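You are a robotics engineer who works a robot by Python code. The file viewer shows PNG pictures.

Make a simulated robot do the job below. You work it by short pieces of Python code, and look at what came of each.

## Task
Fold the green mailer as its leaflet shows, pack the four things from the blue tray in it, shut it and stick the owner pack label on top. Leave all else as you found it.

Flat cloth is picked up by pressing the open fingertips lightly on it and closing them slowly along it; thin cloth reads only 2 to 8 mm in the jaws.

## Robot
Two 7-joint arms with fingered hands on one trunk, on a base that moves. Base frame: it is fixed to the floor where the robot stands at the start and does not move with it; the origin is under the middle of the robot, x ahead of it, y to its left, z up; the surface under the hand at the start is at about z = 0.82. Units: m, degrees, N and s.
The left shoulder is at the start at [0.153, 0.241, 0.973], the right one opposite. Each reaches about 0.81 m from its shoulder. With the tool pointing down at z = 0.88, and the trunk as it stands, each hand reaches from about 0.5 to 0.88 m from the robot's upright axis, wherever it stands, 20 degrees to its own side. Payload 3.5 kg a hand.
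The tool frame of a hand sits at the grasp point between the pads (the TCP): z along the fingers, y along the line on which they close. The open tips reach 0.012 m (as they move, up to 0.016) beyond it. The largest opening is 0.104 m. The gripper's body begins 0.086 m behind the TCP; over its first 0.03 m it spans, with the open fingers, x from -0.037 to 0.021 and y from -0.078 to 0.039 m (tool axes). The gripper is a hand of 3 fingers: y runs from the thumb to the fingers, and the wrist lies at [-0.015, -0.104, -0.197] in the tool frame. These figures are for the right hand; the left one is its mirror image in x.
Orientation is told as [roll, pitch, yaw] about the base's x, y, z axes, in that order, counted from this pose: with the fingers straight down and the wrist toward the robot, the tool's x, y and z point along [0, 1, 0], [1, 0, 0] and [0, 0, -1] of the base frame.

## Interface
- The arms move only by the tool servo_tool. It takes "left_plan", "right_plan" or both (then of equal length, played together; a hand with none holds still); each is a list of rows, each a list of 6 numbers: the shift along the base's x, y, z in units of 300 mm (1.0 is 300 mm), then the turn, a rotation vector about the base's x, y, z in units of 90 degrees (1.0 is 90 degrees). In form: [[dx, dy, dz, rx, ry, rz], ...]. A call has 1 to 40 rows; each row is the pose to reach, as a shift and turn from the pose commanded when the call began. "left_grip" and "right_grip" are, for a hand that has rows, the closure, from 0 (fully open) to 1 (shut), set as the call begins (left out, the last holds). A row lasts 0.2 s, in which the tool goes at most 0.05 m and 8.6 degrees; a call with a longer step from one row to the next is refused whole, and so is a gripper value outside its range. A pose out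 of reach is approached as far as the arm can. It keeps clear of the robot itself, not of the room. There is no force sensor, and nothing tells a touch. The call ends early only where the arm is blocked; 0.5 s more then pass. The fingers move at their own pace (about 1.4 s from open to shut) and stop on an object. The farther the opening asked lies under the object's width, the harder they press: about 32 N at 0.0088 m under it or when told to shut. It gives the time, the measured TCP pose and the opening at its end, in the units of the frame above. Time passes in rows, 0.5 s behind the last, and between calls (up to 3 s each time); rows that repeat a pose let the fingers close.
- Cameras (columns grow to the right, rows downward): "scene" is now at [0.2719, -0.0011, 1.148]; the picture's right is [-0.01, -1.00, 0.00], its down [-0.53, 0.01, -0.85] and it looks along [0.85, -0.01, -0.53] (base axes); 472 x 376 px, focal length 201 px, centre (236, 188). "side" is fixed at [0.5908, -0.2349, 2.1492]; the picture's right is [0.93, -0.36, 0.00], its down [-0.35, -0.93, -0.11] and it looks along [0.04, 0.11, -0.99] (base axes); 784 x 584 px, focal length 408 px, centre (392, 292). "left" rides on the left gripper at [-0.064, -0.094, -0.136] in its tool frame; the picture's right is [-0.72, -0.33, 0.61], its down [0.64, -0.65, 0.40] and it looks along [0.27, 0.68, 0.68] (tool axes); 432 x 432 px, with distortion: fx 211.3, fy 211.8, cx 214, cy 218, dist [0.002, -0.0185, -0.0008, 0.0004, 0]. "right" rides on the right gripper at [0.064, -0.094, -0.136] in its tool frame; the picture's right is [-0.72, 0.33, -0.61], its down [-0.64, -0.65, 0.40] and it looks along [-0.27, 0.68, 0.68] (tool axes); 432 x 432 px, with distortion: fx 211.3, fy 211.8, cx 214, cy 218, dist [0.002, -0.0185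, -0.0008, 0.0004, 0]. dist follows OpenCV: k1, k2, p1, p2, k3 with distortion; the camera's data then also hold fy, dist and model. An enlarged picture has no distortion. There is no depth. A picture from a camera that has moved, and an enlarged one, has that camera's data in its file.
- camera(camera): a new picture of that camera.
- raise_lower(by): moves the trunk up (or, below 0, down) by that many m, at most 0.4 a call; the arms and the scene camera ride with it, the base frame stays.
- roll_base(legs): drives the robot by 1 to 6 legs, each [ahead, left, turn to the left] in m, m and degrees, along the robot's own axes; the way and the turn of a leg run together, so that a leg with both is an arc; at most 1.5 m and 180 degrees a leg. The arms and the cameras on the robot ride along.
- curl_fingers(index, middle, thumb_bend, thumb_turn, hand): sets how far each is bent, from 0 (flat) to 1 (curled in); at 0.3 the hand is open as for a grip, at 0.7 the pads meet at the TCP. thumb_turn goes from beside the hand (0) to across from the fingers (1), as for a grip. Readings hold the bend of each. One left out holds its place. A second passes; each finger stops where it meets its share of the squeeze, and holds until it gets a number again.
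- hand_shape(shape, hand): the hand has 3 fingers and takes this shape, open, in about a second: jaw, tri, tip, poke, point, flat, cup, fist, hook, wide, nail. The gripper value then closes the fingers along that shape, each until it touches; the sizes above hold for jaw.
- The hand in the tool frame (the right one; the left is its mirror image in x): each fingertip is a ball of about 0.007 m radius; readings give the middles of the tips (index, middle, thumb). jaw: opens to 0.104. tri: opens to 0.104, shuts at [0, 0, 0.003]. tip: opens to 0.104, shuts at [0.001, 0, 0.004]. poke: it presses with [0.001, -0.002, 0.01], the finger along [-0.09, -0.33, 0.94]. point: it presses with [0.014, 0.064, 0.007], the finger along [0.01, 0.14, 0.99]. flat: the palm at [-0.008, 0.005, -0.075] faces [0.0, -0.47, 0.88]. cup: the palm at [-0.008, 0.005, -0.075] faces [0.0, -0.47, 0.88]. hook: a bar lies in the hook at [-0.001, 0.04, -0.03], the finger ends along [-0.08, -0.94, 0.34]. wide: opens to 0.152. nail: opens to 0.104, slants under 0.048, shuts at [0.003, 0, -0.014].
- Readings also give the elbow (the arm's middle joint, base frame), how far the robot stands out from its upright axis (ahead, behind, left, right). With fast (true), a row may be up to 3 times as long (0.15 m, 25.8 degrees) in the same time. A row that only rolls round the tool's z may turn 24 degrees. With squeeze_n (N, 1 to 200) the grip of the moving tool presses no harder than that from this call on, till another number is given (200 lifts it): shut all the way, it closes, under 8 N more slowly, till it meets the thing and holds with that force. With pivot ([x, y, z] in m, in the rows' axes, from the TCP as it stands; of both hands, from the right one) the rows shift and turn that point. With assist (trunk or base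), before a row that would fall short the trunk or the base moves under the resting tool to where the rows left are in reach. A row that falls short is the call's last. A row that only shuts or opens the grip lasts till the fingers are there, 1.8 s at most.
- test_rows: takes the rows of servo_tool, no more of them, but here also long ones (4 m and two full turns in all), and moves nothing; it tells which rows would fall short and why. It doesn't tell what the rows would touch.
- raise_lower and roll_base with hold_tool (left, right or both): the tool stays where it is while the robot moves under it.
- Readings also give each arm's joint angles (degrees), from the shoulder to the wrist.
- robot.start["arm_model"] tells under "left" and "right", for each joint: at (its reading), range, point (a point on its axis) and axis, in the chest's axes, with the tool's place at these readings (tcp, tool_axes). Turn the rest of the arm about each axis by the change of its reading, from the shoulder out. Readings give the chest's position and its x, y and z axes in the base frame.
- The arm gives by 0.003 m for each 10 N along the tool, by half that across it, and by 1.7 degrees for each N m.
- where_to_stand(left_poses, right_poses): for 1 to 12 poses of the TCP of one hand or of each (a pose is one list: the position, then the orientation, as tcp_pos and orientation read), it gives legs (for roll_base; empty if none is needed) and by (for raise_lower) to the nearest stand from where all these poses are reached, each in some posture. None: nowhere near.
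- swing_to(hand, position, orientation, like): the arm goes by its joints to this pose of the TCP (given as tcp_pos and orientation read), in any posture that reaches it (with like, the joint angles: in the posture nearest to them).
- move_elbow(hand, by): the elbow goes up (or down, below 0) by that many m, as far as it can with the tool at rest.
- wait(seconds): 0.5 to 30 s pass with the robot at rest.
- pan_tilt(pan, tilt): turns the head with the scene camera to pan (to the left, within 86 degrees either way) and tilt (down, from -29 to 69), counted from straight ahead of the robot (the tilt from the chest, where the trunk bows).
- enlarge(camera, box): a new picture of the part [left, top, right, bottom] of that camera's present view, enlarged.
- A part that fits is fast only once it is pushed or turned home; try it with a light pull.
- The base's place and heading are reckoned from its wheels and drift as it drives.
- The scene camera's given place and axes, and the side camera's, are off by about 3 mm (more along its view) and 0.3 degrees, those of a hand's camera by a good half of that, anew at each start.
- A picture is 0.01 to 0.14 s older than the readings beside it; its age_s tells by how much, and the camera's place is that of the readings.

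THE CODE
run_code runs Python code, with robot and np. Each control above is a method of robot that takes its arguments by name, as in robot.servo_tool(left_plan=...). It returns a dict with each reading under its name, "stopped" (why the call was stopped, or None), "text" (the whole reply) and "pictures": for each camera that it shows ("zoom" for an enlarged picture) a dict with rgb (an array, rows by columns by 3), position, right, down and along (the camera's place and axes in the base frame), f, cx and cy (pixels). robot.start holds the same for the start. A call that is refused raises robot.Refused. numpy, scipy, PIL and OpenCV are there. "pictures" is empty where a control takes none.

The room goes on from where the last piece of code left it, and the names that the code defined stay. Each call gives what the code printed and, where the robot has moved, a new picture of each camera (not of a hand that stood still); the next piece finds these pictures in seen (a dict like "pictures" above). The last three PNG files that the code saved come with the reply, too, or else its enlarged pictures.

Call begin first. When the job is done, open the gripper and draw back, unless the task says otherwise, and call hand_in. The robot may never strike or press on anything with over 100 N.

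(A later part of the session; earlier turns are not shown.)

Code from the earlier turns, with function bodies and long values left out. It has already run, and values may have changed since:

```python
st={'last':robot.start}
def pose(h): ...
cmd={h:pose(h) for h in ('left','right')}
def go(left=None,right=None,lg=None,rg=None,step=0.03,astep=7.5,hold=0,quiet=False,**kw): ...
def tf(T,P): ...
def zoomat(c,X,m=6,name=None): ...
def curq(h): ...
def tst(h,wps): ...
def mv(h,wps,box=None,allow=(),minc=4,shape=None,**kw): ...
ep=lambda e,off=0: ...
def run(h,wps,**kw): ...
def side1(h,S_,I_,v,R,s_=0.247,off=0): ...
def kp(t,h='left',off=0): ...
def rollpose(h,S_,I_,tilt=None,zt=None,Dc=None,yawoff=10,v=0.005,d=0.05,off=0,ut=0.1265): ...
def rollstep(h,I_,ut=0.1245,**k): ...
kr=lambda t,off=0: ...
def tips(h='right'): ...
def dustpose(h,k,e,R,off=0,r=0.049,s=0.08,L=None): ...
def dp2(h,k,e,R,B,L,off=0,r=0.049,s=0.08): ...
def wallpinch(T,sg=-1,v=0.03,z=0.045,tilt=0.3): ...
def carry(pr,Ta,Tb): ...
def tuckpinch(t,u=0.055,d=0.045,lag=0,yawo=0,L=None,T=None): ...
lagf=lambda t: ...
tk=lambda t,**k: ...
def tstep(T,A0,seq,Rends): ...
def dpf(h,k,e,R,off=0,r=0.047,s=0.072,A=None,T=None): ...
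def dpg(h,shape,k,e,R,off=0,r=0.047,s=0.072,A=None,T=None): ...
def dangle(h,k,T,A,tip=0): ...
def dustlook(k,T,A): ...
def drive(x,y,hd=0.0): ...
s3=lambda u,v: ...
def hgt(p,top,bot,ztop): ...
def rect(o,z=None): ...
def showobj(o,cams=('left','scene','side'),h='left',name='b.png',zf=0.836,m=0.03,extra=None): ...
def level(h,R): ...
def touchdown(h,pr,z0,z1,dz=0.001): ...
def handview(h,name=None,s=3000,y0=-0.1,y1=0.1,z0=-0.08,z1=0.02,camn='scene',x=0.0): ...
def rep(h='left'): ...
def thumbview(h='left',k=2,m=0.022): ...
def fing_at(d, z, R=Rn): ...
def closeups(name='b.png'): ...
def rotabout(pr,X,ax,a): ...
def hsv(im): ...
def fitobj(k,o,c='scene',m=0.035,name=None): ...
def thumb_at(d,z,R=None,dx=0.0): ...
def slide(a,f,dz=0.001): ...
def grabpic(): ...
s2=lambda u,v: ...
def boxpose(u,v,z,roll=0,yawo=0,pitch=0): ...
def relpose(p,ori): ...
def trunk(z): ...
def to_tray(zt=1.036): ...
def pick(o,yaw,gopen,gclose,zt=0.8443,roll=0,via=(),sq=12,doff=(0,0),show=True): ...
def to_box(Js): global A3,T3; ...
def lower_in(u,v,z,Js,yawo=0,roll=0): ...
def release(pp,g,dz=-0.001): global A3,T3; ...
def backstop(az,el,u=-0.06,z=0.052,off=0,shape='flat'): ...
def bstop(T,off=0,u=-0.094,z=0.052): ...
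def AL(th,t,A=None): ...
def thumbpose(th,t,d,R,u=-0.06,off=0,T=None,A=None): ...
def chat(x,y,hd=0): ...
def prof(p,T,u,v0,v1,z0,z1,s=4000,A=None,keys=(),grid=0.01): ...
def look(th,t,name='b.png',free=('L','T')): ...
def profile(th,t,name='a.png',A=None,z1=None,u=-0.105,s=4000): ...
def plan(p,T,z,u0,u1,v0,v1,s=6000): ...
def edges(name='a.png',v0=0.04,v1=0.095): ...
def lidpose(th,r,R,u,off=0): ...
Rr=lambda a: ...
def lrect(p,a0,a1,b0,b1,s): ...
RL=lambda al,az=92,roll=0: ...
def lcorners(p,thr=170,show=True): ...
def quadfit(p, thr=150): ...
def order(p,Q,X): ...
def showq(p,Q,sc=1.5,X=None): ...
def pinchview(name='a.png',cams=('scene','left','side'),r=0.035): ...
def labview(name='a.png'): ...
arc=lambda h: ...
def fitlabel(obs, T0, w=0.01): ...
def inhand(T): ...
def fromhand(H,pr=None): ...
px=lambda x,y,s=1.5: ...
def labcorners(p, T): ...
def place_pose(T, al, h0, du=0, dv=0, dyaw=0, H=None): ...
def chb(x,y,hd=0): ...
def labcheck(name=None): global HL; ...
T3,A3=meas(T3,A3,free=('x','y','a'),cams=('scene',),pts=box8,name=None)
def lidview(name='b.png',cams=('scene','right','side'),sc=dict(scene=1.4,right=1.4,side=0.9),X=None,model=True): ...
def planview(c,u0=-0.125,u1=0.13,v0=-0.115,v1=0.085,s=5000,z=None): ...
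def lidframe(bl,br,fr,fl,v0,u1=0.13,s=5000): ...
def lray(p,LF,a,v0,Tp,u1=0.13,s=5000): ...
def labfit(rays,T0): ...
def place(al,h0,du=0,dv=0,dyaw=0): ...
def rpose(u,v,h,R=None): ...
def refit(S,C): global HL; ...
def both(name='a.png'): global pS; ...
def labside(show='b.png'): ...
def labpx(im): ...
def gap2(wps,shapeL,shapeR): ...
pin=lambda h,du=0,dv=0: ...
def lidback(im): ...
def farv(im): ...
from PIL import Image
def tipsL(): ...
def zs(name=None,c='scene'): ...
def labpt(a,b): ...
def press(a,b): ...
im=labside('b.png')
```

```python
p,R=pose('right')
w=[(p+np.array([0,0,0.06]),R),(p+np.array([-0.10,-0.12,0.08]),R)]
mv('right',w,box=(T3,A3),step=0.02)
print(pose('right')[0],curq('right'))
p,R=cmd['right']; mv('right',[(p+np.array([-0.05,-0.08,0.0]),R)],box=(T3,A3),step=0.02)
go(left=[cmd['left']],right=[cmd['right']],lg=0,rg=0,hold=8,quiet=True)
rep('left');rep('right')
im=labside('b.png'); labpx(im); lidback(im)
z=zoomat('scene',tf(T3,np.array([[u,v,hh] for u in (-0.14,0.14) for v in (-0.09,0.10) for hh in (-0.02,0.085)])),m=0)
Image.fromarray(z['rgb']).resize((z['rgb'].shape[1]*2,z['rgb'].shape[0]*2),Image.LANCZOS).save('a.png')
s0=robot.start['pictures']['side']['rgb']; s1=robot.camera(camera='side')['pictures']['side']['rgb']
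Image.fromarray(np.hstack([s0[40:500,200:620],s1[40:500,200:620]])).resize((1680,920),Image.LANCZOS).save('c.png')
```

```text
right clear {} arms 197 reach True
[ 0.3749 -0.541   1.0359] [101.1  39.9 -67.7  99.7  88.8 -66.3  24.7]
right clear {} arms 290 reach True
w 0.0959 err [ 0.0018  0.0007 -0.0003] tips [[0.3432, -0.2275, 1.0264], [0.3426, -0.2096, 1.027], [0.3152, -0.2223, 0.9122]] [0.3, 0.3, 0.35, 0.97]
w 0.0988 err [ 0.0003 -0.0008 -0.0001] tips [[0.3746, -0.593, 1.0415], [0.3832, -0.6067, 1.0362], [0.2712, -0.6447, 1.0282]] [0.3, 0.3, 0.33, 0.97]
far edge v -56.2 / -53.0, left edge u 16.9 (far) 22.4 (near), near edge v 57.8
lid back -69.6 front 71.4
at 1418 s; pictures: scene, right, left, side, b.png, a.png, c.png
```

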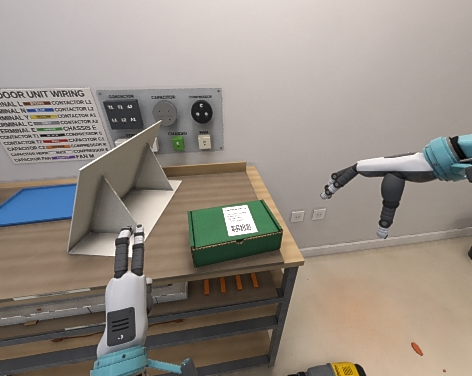

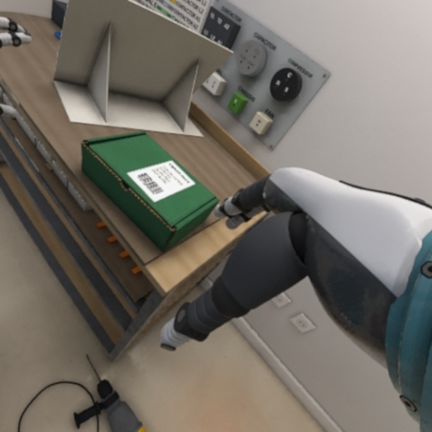

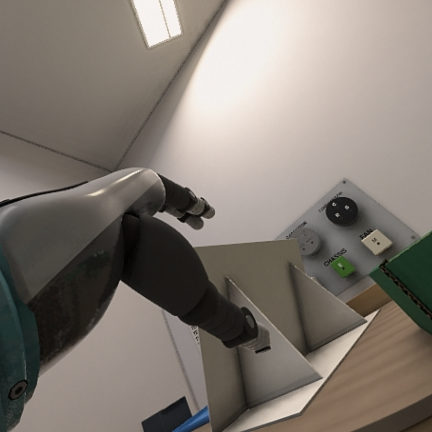

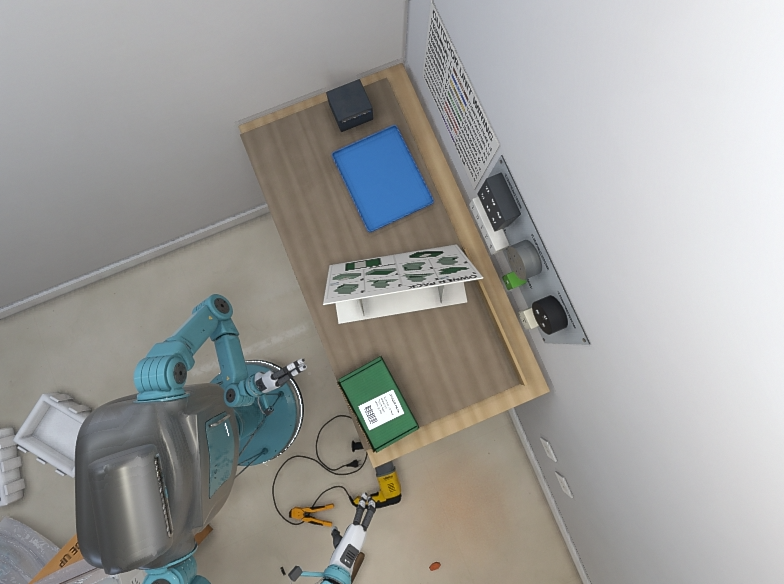

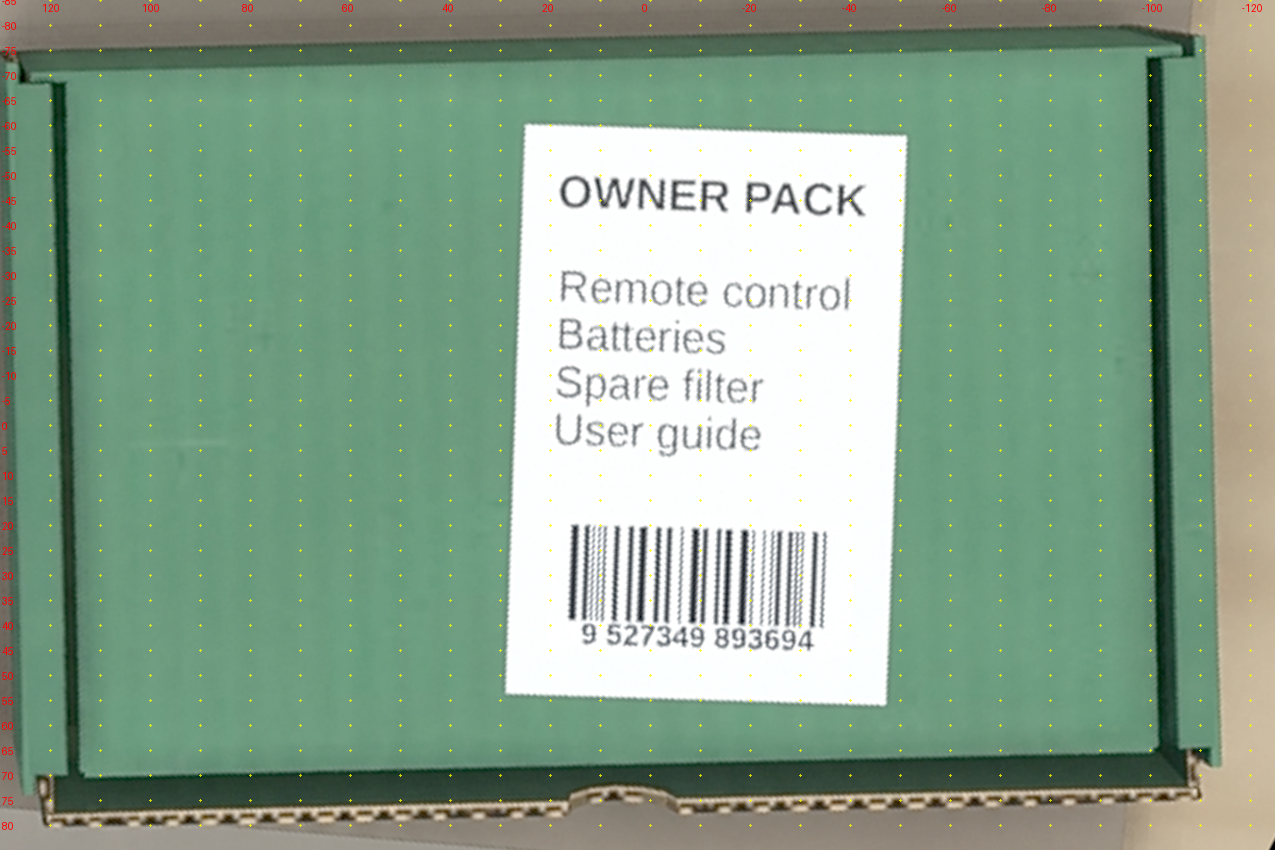

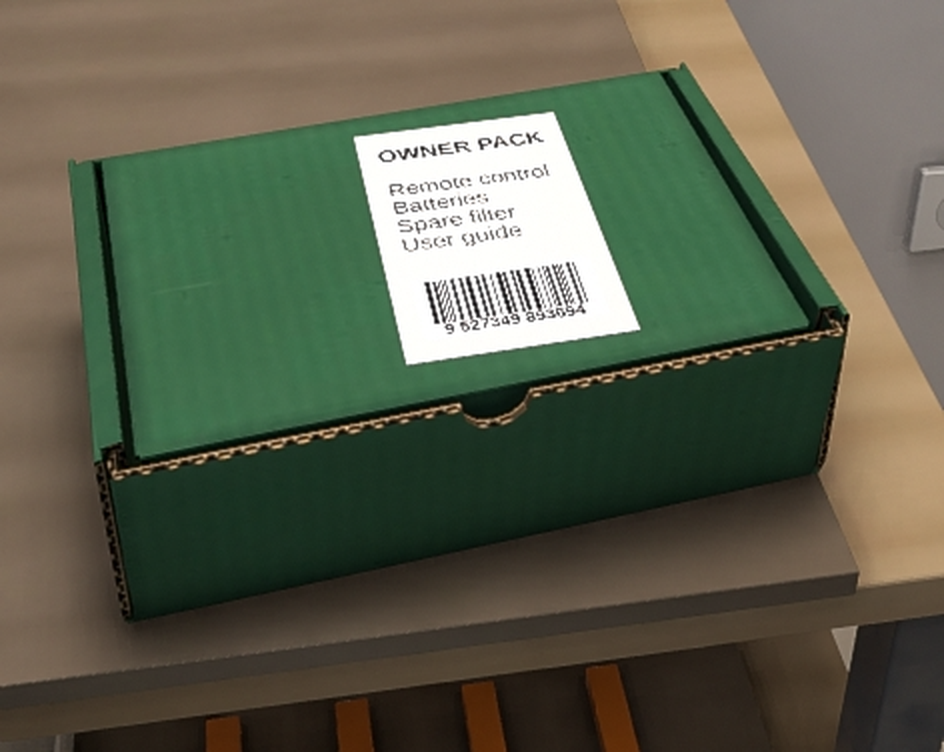

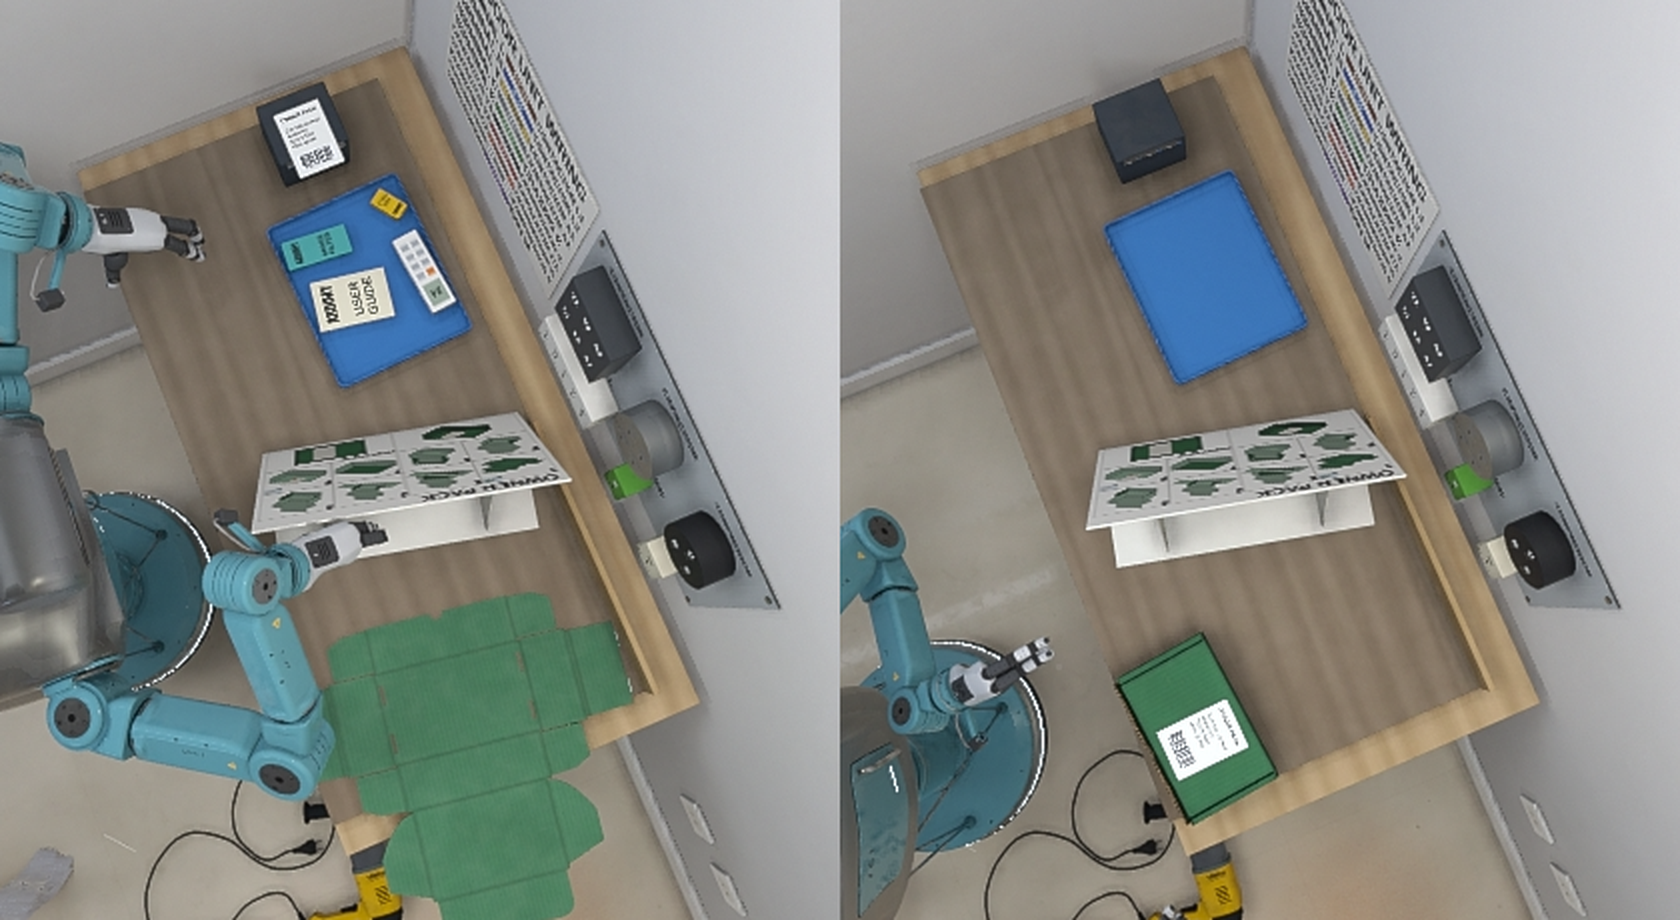

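```python
import os,glob
r=robot.wait(seconds=15)
im=labside(None); labpx(im); lidback(im)
z=zoomat('right',tf(T3,np.array([[u,v,hh] for u in (-0.14,0.14) for v in (-0.09,0.10) for hh in (-0.01,0.08)])),m=0)
Image.fromarray(z['rgb']).resize((z['rgb'].shape[1]*2,z['rgb'].shape[0]*2),Image.LANCZOS).save('a.png')
s1=robot.camera(camera='side')['pictures']['side']['rgb']
Image.fromarray(np.vstack([s0[330:584,0:600],s1[330:584,0:600]])).resize((1500,1270),Image.LANCZOS).save('c.png')
print(os.getcwd(),sorted(glob.glob('*.png')))
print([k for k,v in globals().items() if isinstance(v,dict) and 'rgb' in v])
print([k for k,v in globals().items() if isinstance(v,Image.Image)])
```

```text
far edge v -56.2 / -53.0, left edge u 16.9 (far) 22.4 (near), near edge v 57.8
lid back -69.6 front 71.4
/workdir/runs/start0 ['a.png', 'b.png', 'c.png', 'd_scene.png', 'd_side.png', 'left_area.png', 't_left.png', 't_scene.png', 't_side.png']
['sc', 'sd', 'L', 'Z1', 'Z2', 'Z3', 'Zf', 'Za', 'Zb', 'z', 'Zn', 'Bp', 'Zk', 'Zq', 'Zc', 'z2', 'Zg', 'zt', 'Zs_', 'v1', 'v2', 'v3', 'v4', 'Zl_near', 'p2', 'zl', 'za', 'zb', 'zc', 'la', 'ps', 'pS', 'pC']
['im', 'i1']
at 1440 s; pictures: scene, side, a.png, c.png
```

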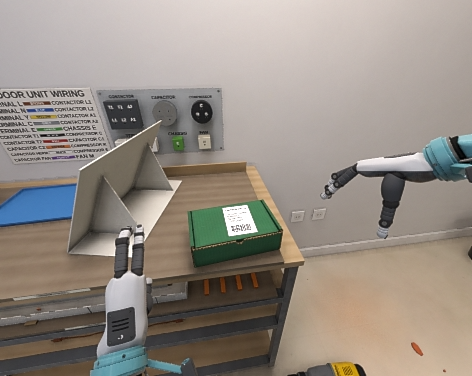

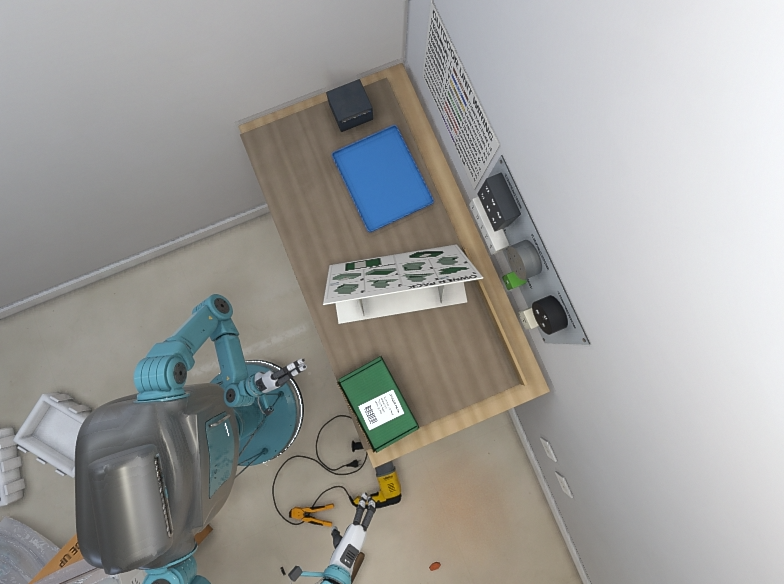

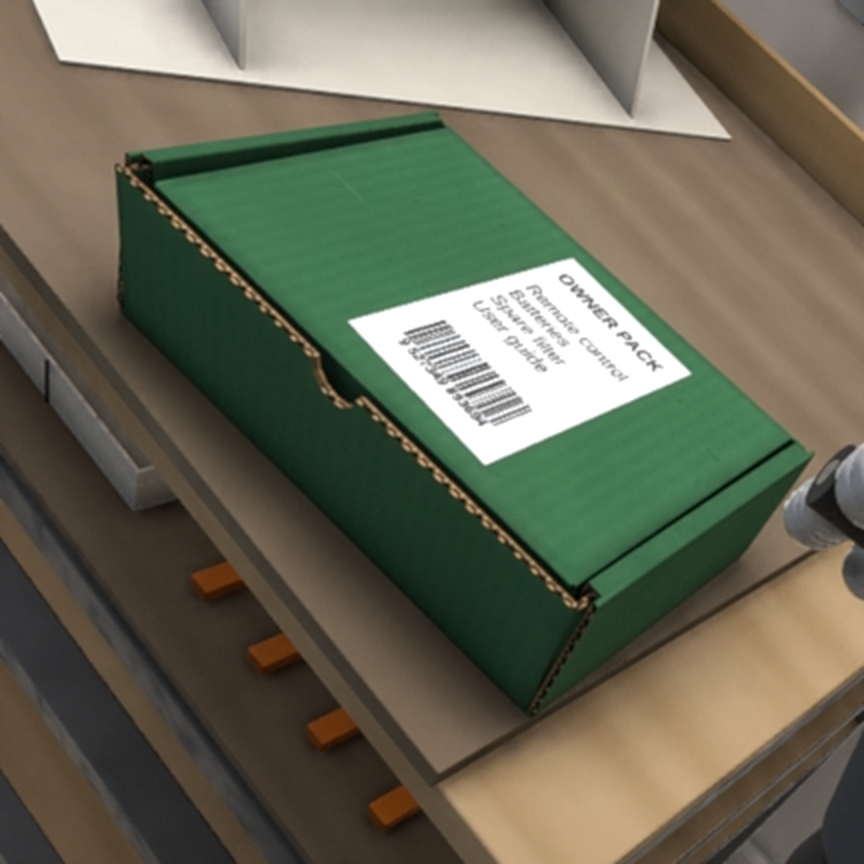

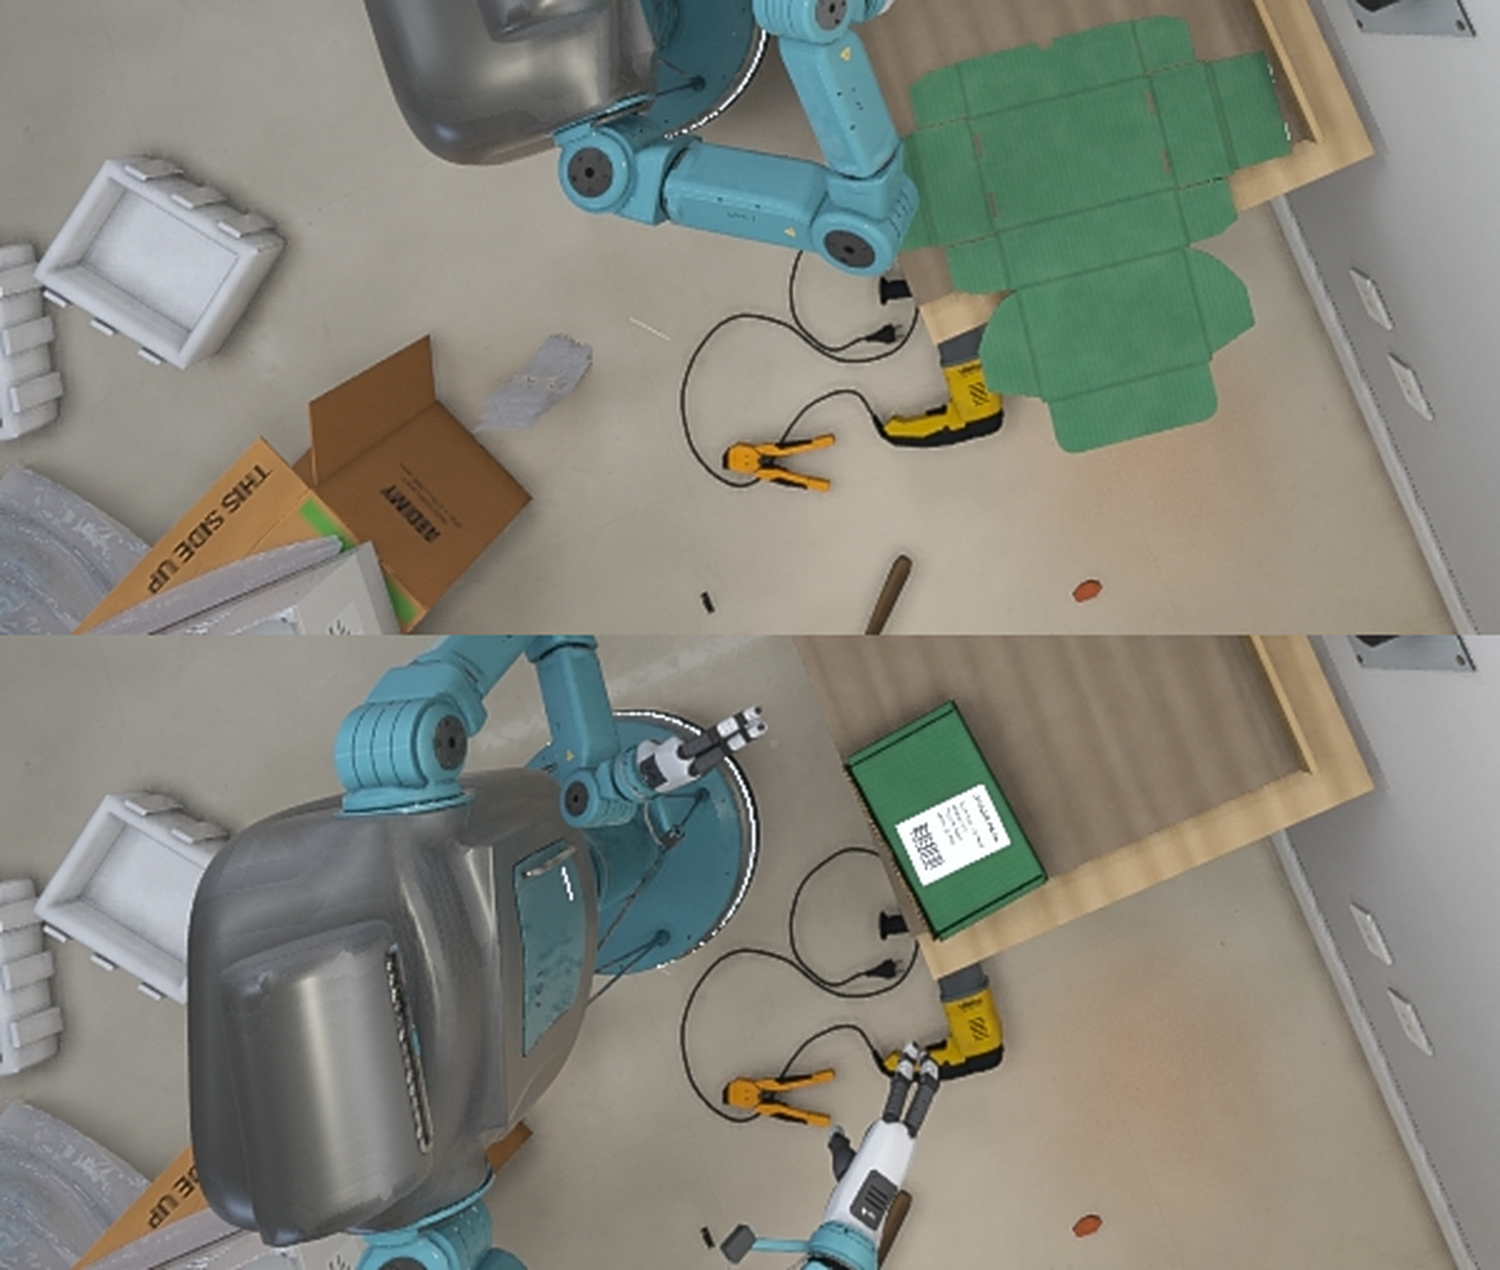

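```python
names=['Z1','Z2','Z3','Zf','Za','Zb']
T=[Image.fromarray(globals()[n]['rgb']).convert('RGB') for n in names]
print([t.size for t in T])
W=Image.new('RGB',(1920,1280),'white')
for i,t in enumerate(T):
    s=640/max(t.size); W.paste(t.resize((int(t.size[0]*s),int(t.size[1]*s)),Image.LANCZOS),((i%3)*640,(i//3)*640))
W.save('a.png')
```

```text
[(784, 584), (472, 376), (432, 432), (784, 584), (432, 432), (432, 432)]
at 1440 s; pictures: a.png
```

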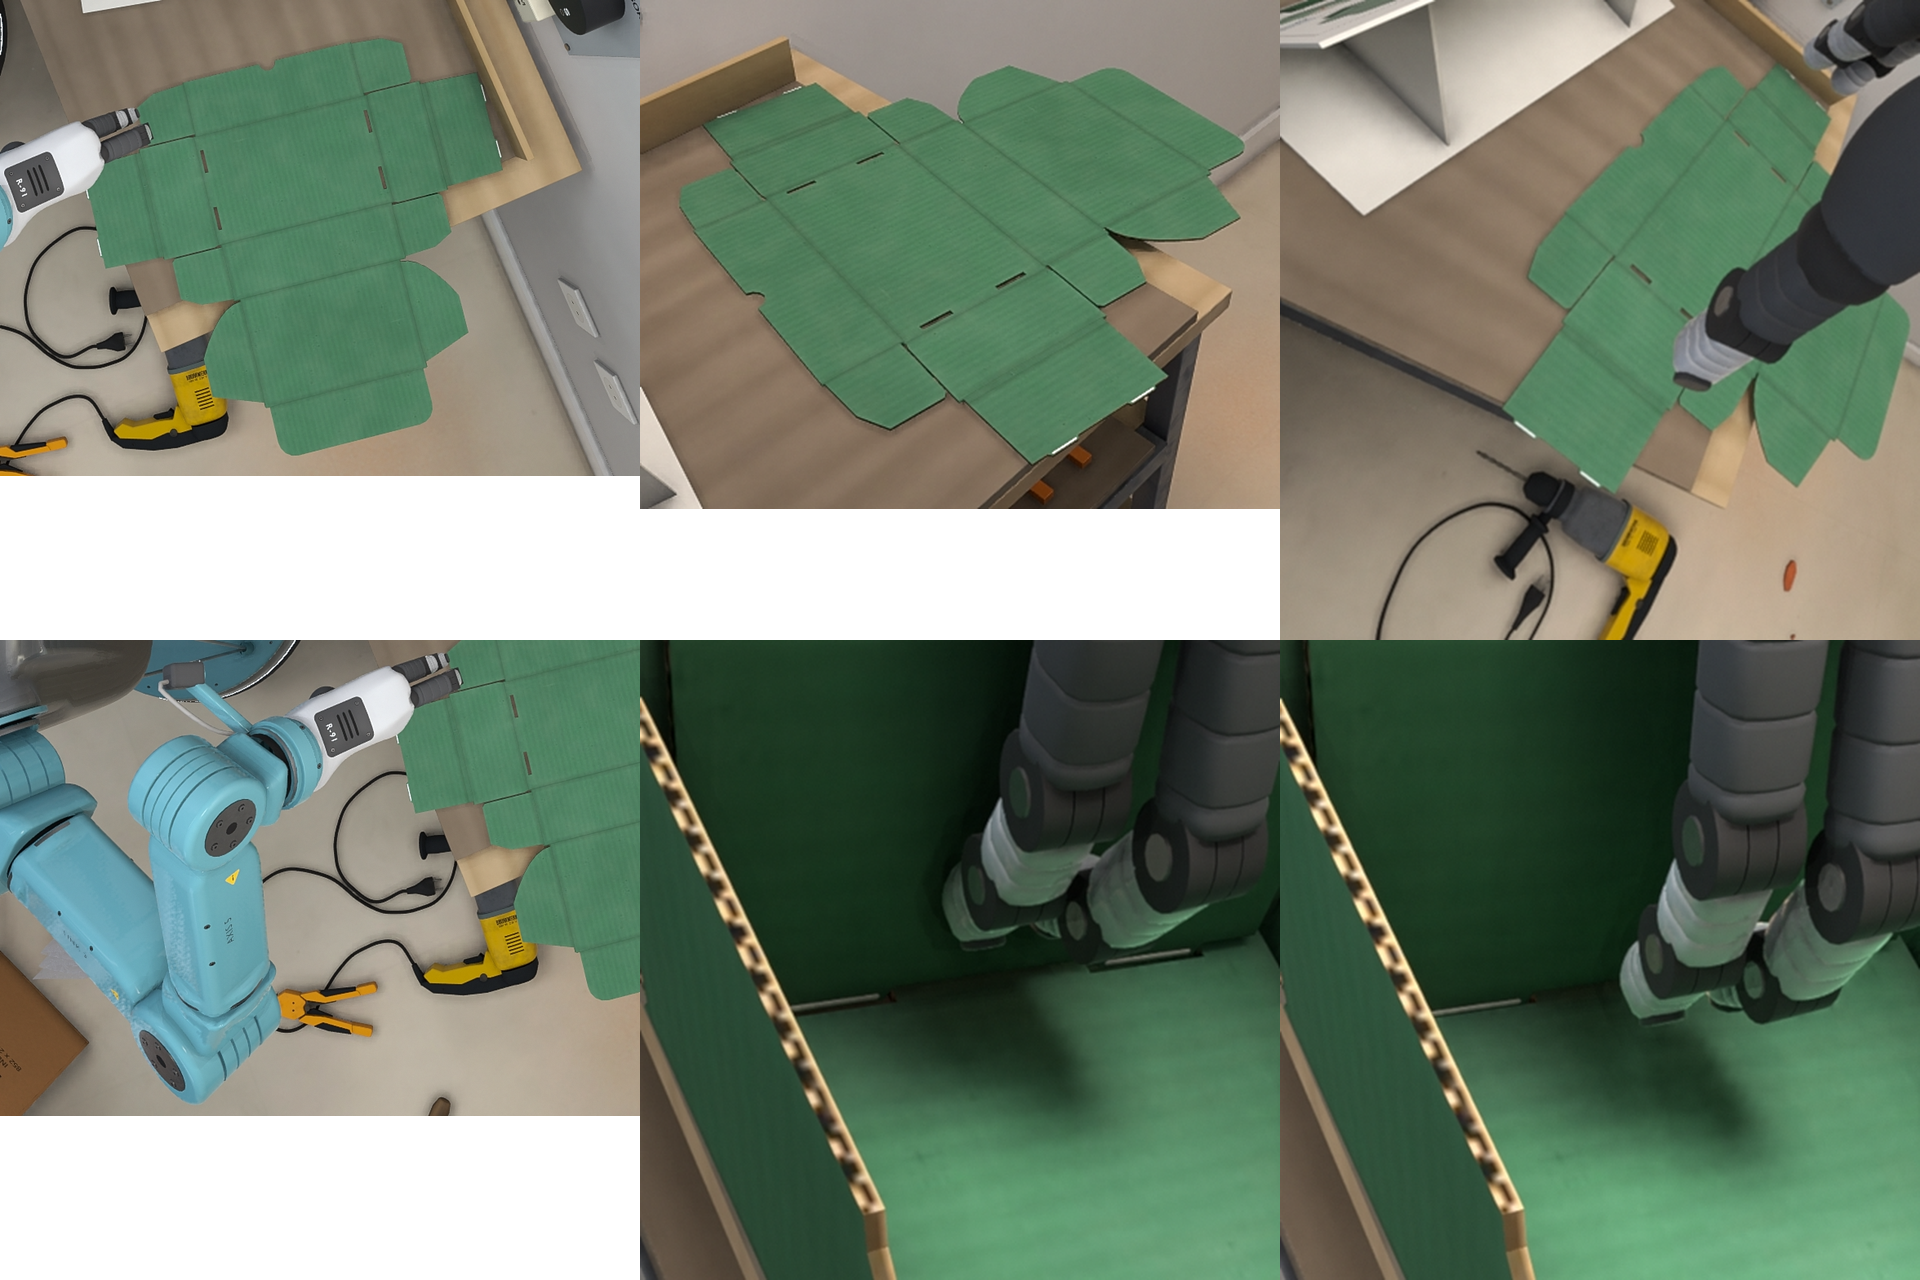

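```python
import cv2
box=[318,235,488,315]
z=robot.enlarge(camera='side',box=box)['pictures']['zoom']
H,Wd=z['rgb'].shape[:2]
# corners of the leaflet face in the full side picture
C=np.array([[483,278.5],[323,304],[329.5,265],[458,245]],float)
pS_=robot.camera(camera='side')['pictures']['side']
def toz(px):
    d=np.array(pS_['along'])+np.array(pS_['right'])*(px[0]-pS_['cx'])/pS_['f']+np.array(pS_['down'])*(px[1]-pS_['cy'])/pS_['f']
    return [z['cx']+z['f']*d@np.array(z['right'])/(d@np.array(z['along'])), z['cy']+z['f']*d@np.array(z['down'])/(d@np.array(z['along']))]
src=np.float32([toz(c) for c in C]); dst=np.float32([[20,20],[1420,20],[1420,960],[20,960]])
Image.fromarray(cv2.warpPerspective(z['rgb'],cv2.getPerspectiveTransform(src,dst),(1440,980),flags=cv2.INTER_CUBIC)).save('a.png')
```

```text
at 1443 s; pictures: a.png
```

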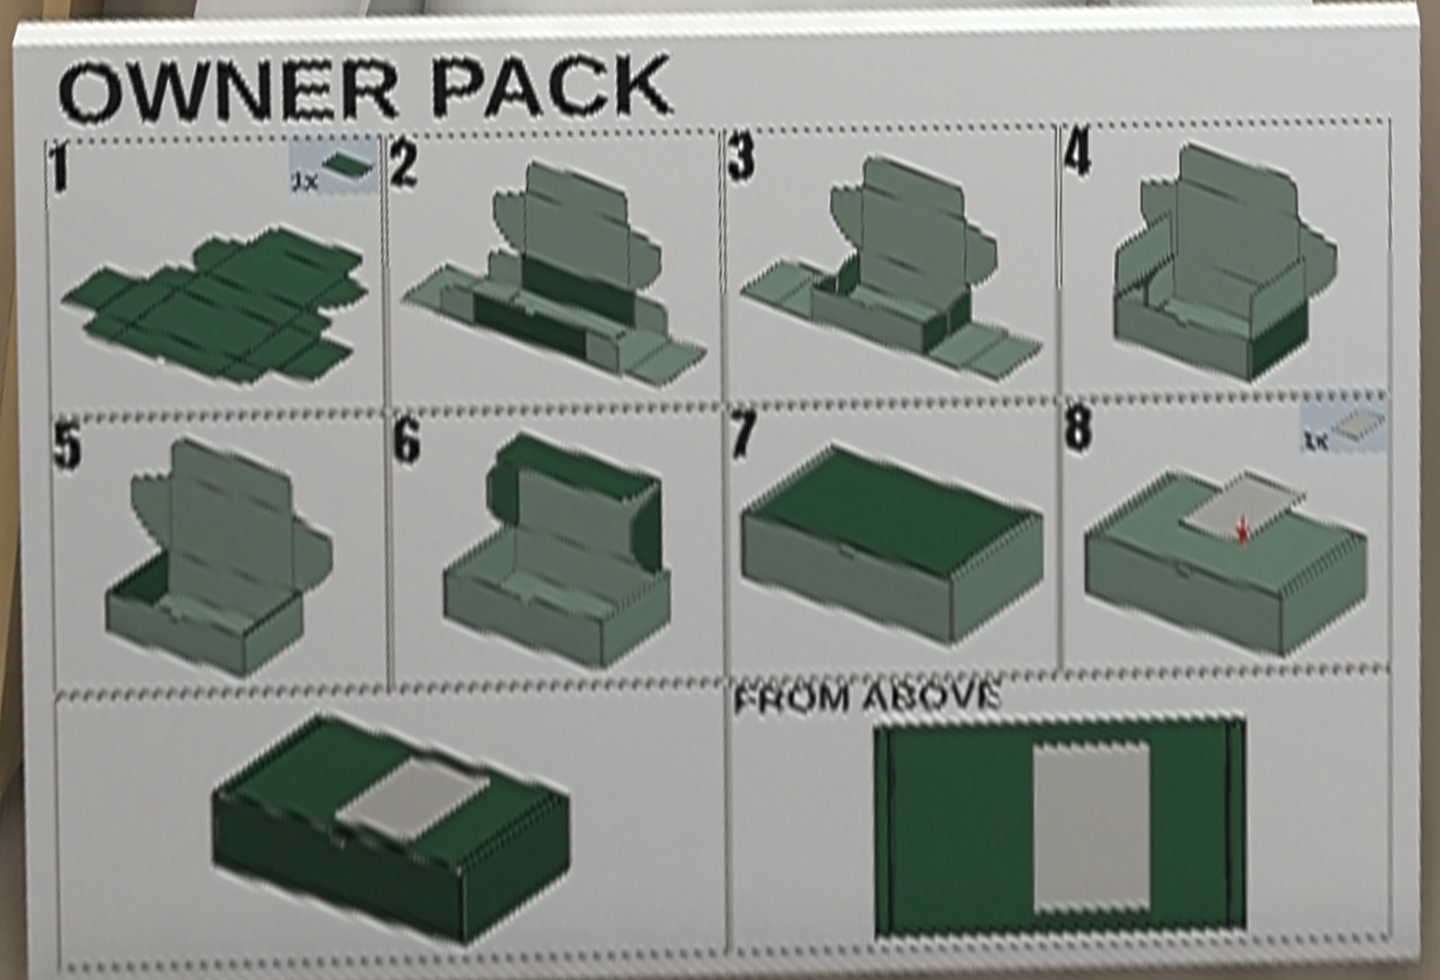

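```python
p,R=cmd['left']
for d in ([-0.05,0.10,0.08],[-0.03,0.08,0.08],[-0.02,0.05,0.10]):
    w=[(p+np.array(d),R)]
    if tst('left',w):
        mv('left',w,box=(T3,A3),step=0.02); break
rep('left'); rep('right')
im=labside(None); labpx(im); lidback(im)
```

```text
left hand would fall short: row 1, 2, 3, 4, 5 (row 1: joint 4 at its end (1 is at the shoulder); short by 0.016 m and 0.0 degrees; the last pose is in reach with the trunk moved by 0.15 m; with assist the robot looks for a place from which the rows are in reach)
left hand would fall short: row 1, 2, 3, 4 (row 1: joint 4 at its end (1 is at the shoulder); short by 0.018 m and 0.0 degrees; the last pose is in reach with the trunk moved by 0.1 m; with assist the robot looks for a place from which the rows are in reach)
left hand would fall short: row 1, 2, 3, 4 (row 1: joint 4 at its end (1 is at the shoulder); short by 0.017 m and 0.0 degrees; the last pose is in reach with the trunk moved by 0.1 m; with assist the robot looks for a place from which the rows are in reach)
w 0.0959 err [ 0.0018  0.0007 -0.0003] tips [[0.3432, -0.2275, 1.0264], [0.3426, -0.2096, 1.027], [0.3152, -0.2223, 0.9122]] [0.3, 0.3, 0.35, 0.97]
w 0.0988 err [ 0.0003 -0.0008 -0.0001] tips [[0.3746, -0.593, 1.0415], [0.3832, -0.6067, 1.0362], [0.2712, -0.6447, 1.0282]] [0.3, 0.3, 0.33, 0.97]
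far edge v -56.2 / -53.0, left edge u 16.9 (far) 22.5 (near), near edge v 57.8
lid back -69.6 front 71.4
at 1448 s; pictures: scene, side, 2643_zoom.png
```

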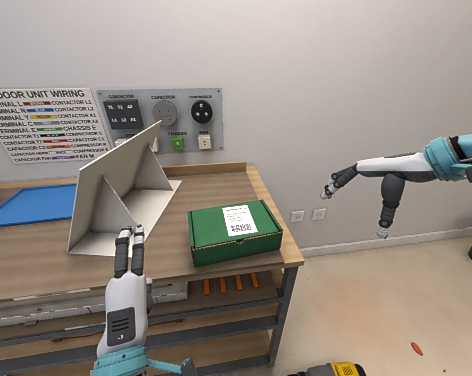

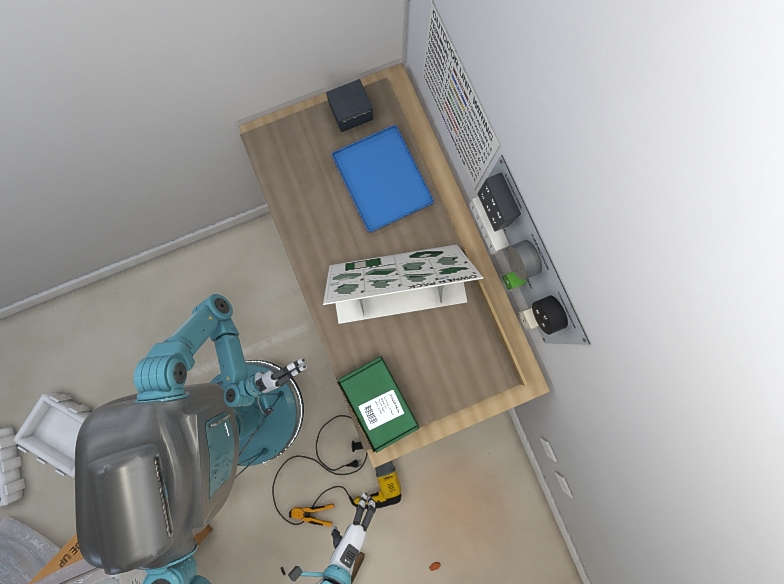

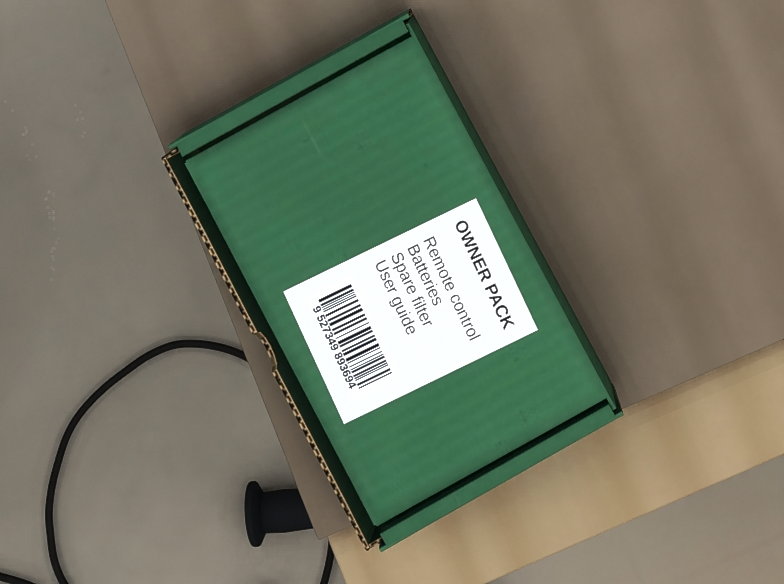

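```python
r=robot.raise_lower(by=0.10)
print(r['stopped']); print(r['text'][:600])
im=labside(None); labpx(im); lidback(im)
```

```text
None
time_s: 1451.4
left_tcp_pos: [0.3274, -0.2219, 1.0681]
left_orientation: [6.7, -77.7, 0.6]
left_grip_width: 0.0959
left_shape: jaw
left_bend: [0.3, 0.3, 0.35, 0.97]
left_fingertips: [[-0.0062, 0.0589, 0.0031], [0.0116, 0.0594, 0.0046], [-0.0001, -0.0586, 0.0006]]
left_joint angles: [-3.9, 22.9, -37.7, 137.2, -95.1, -62.3, 73.6]
left_elbow: [-0.0171, 0.0002, 0.92]
right_tcp_pos: [0.3239, -0.6234, 1.134]
right_orientation: [14.3, -6.2, 23.7]
right_grip_width: 0.0988
right_shape: jaw
right_bend: [0.3, 0.3, 0.33, 0.97]
right_fingertips: [[0.0061, 0.0575, 0.0028], [-0.0107, 0.0593, 0.0043], [0.0003
far edge v -56.2 / -53.0, left edge u 16.9 (far) 22.4 (near), near edge v 57.8
lid back -69.6 front 71.3
at 1454 s; pictures: scene, right, left, side, 2647_zoom.png
```

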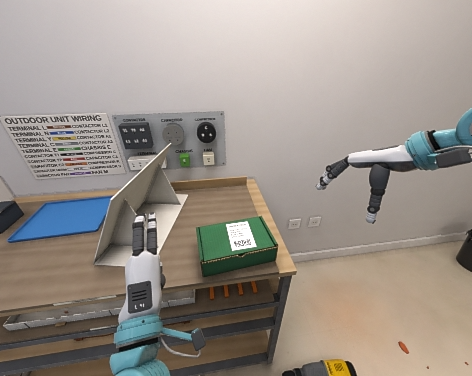

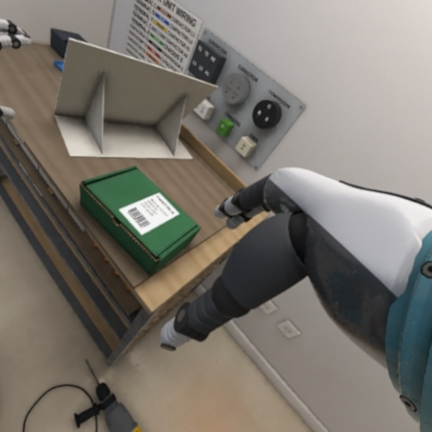

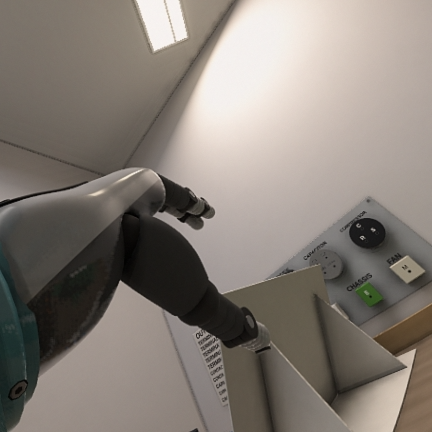

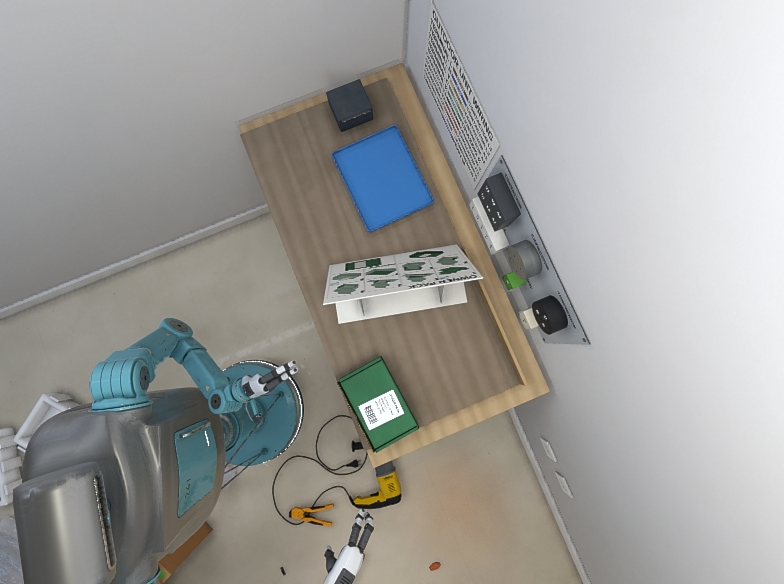

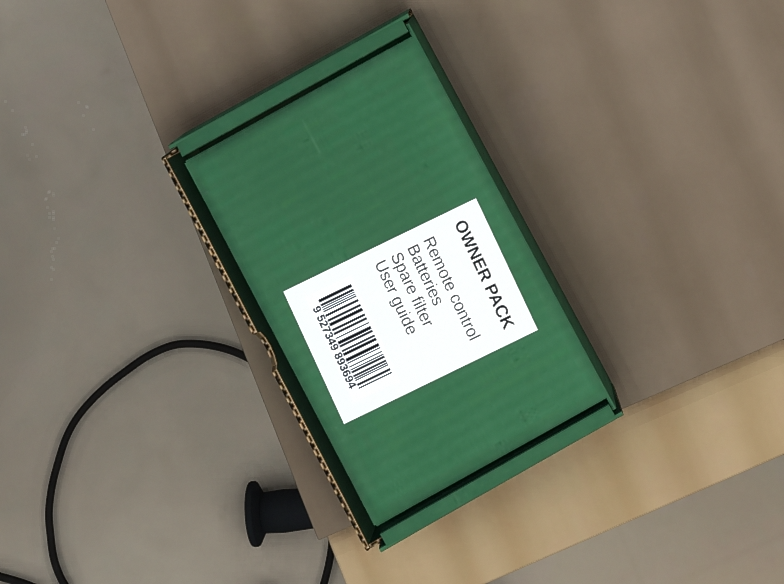

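Request:
hand_in()

```text
Handed in.
```

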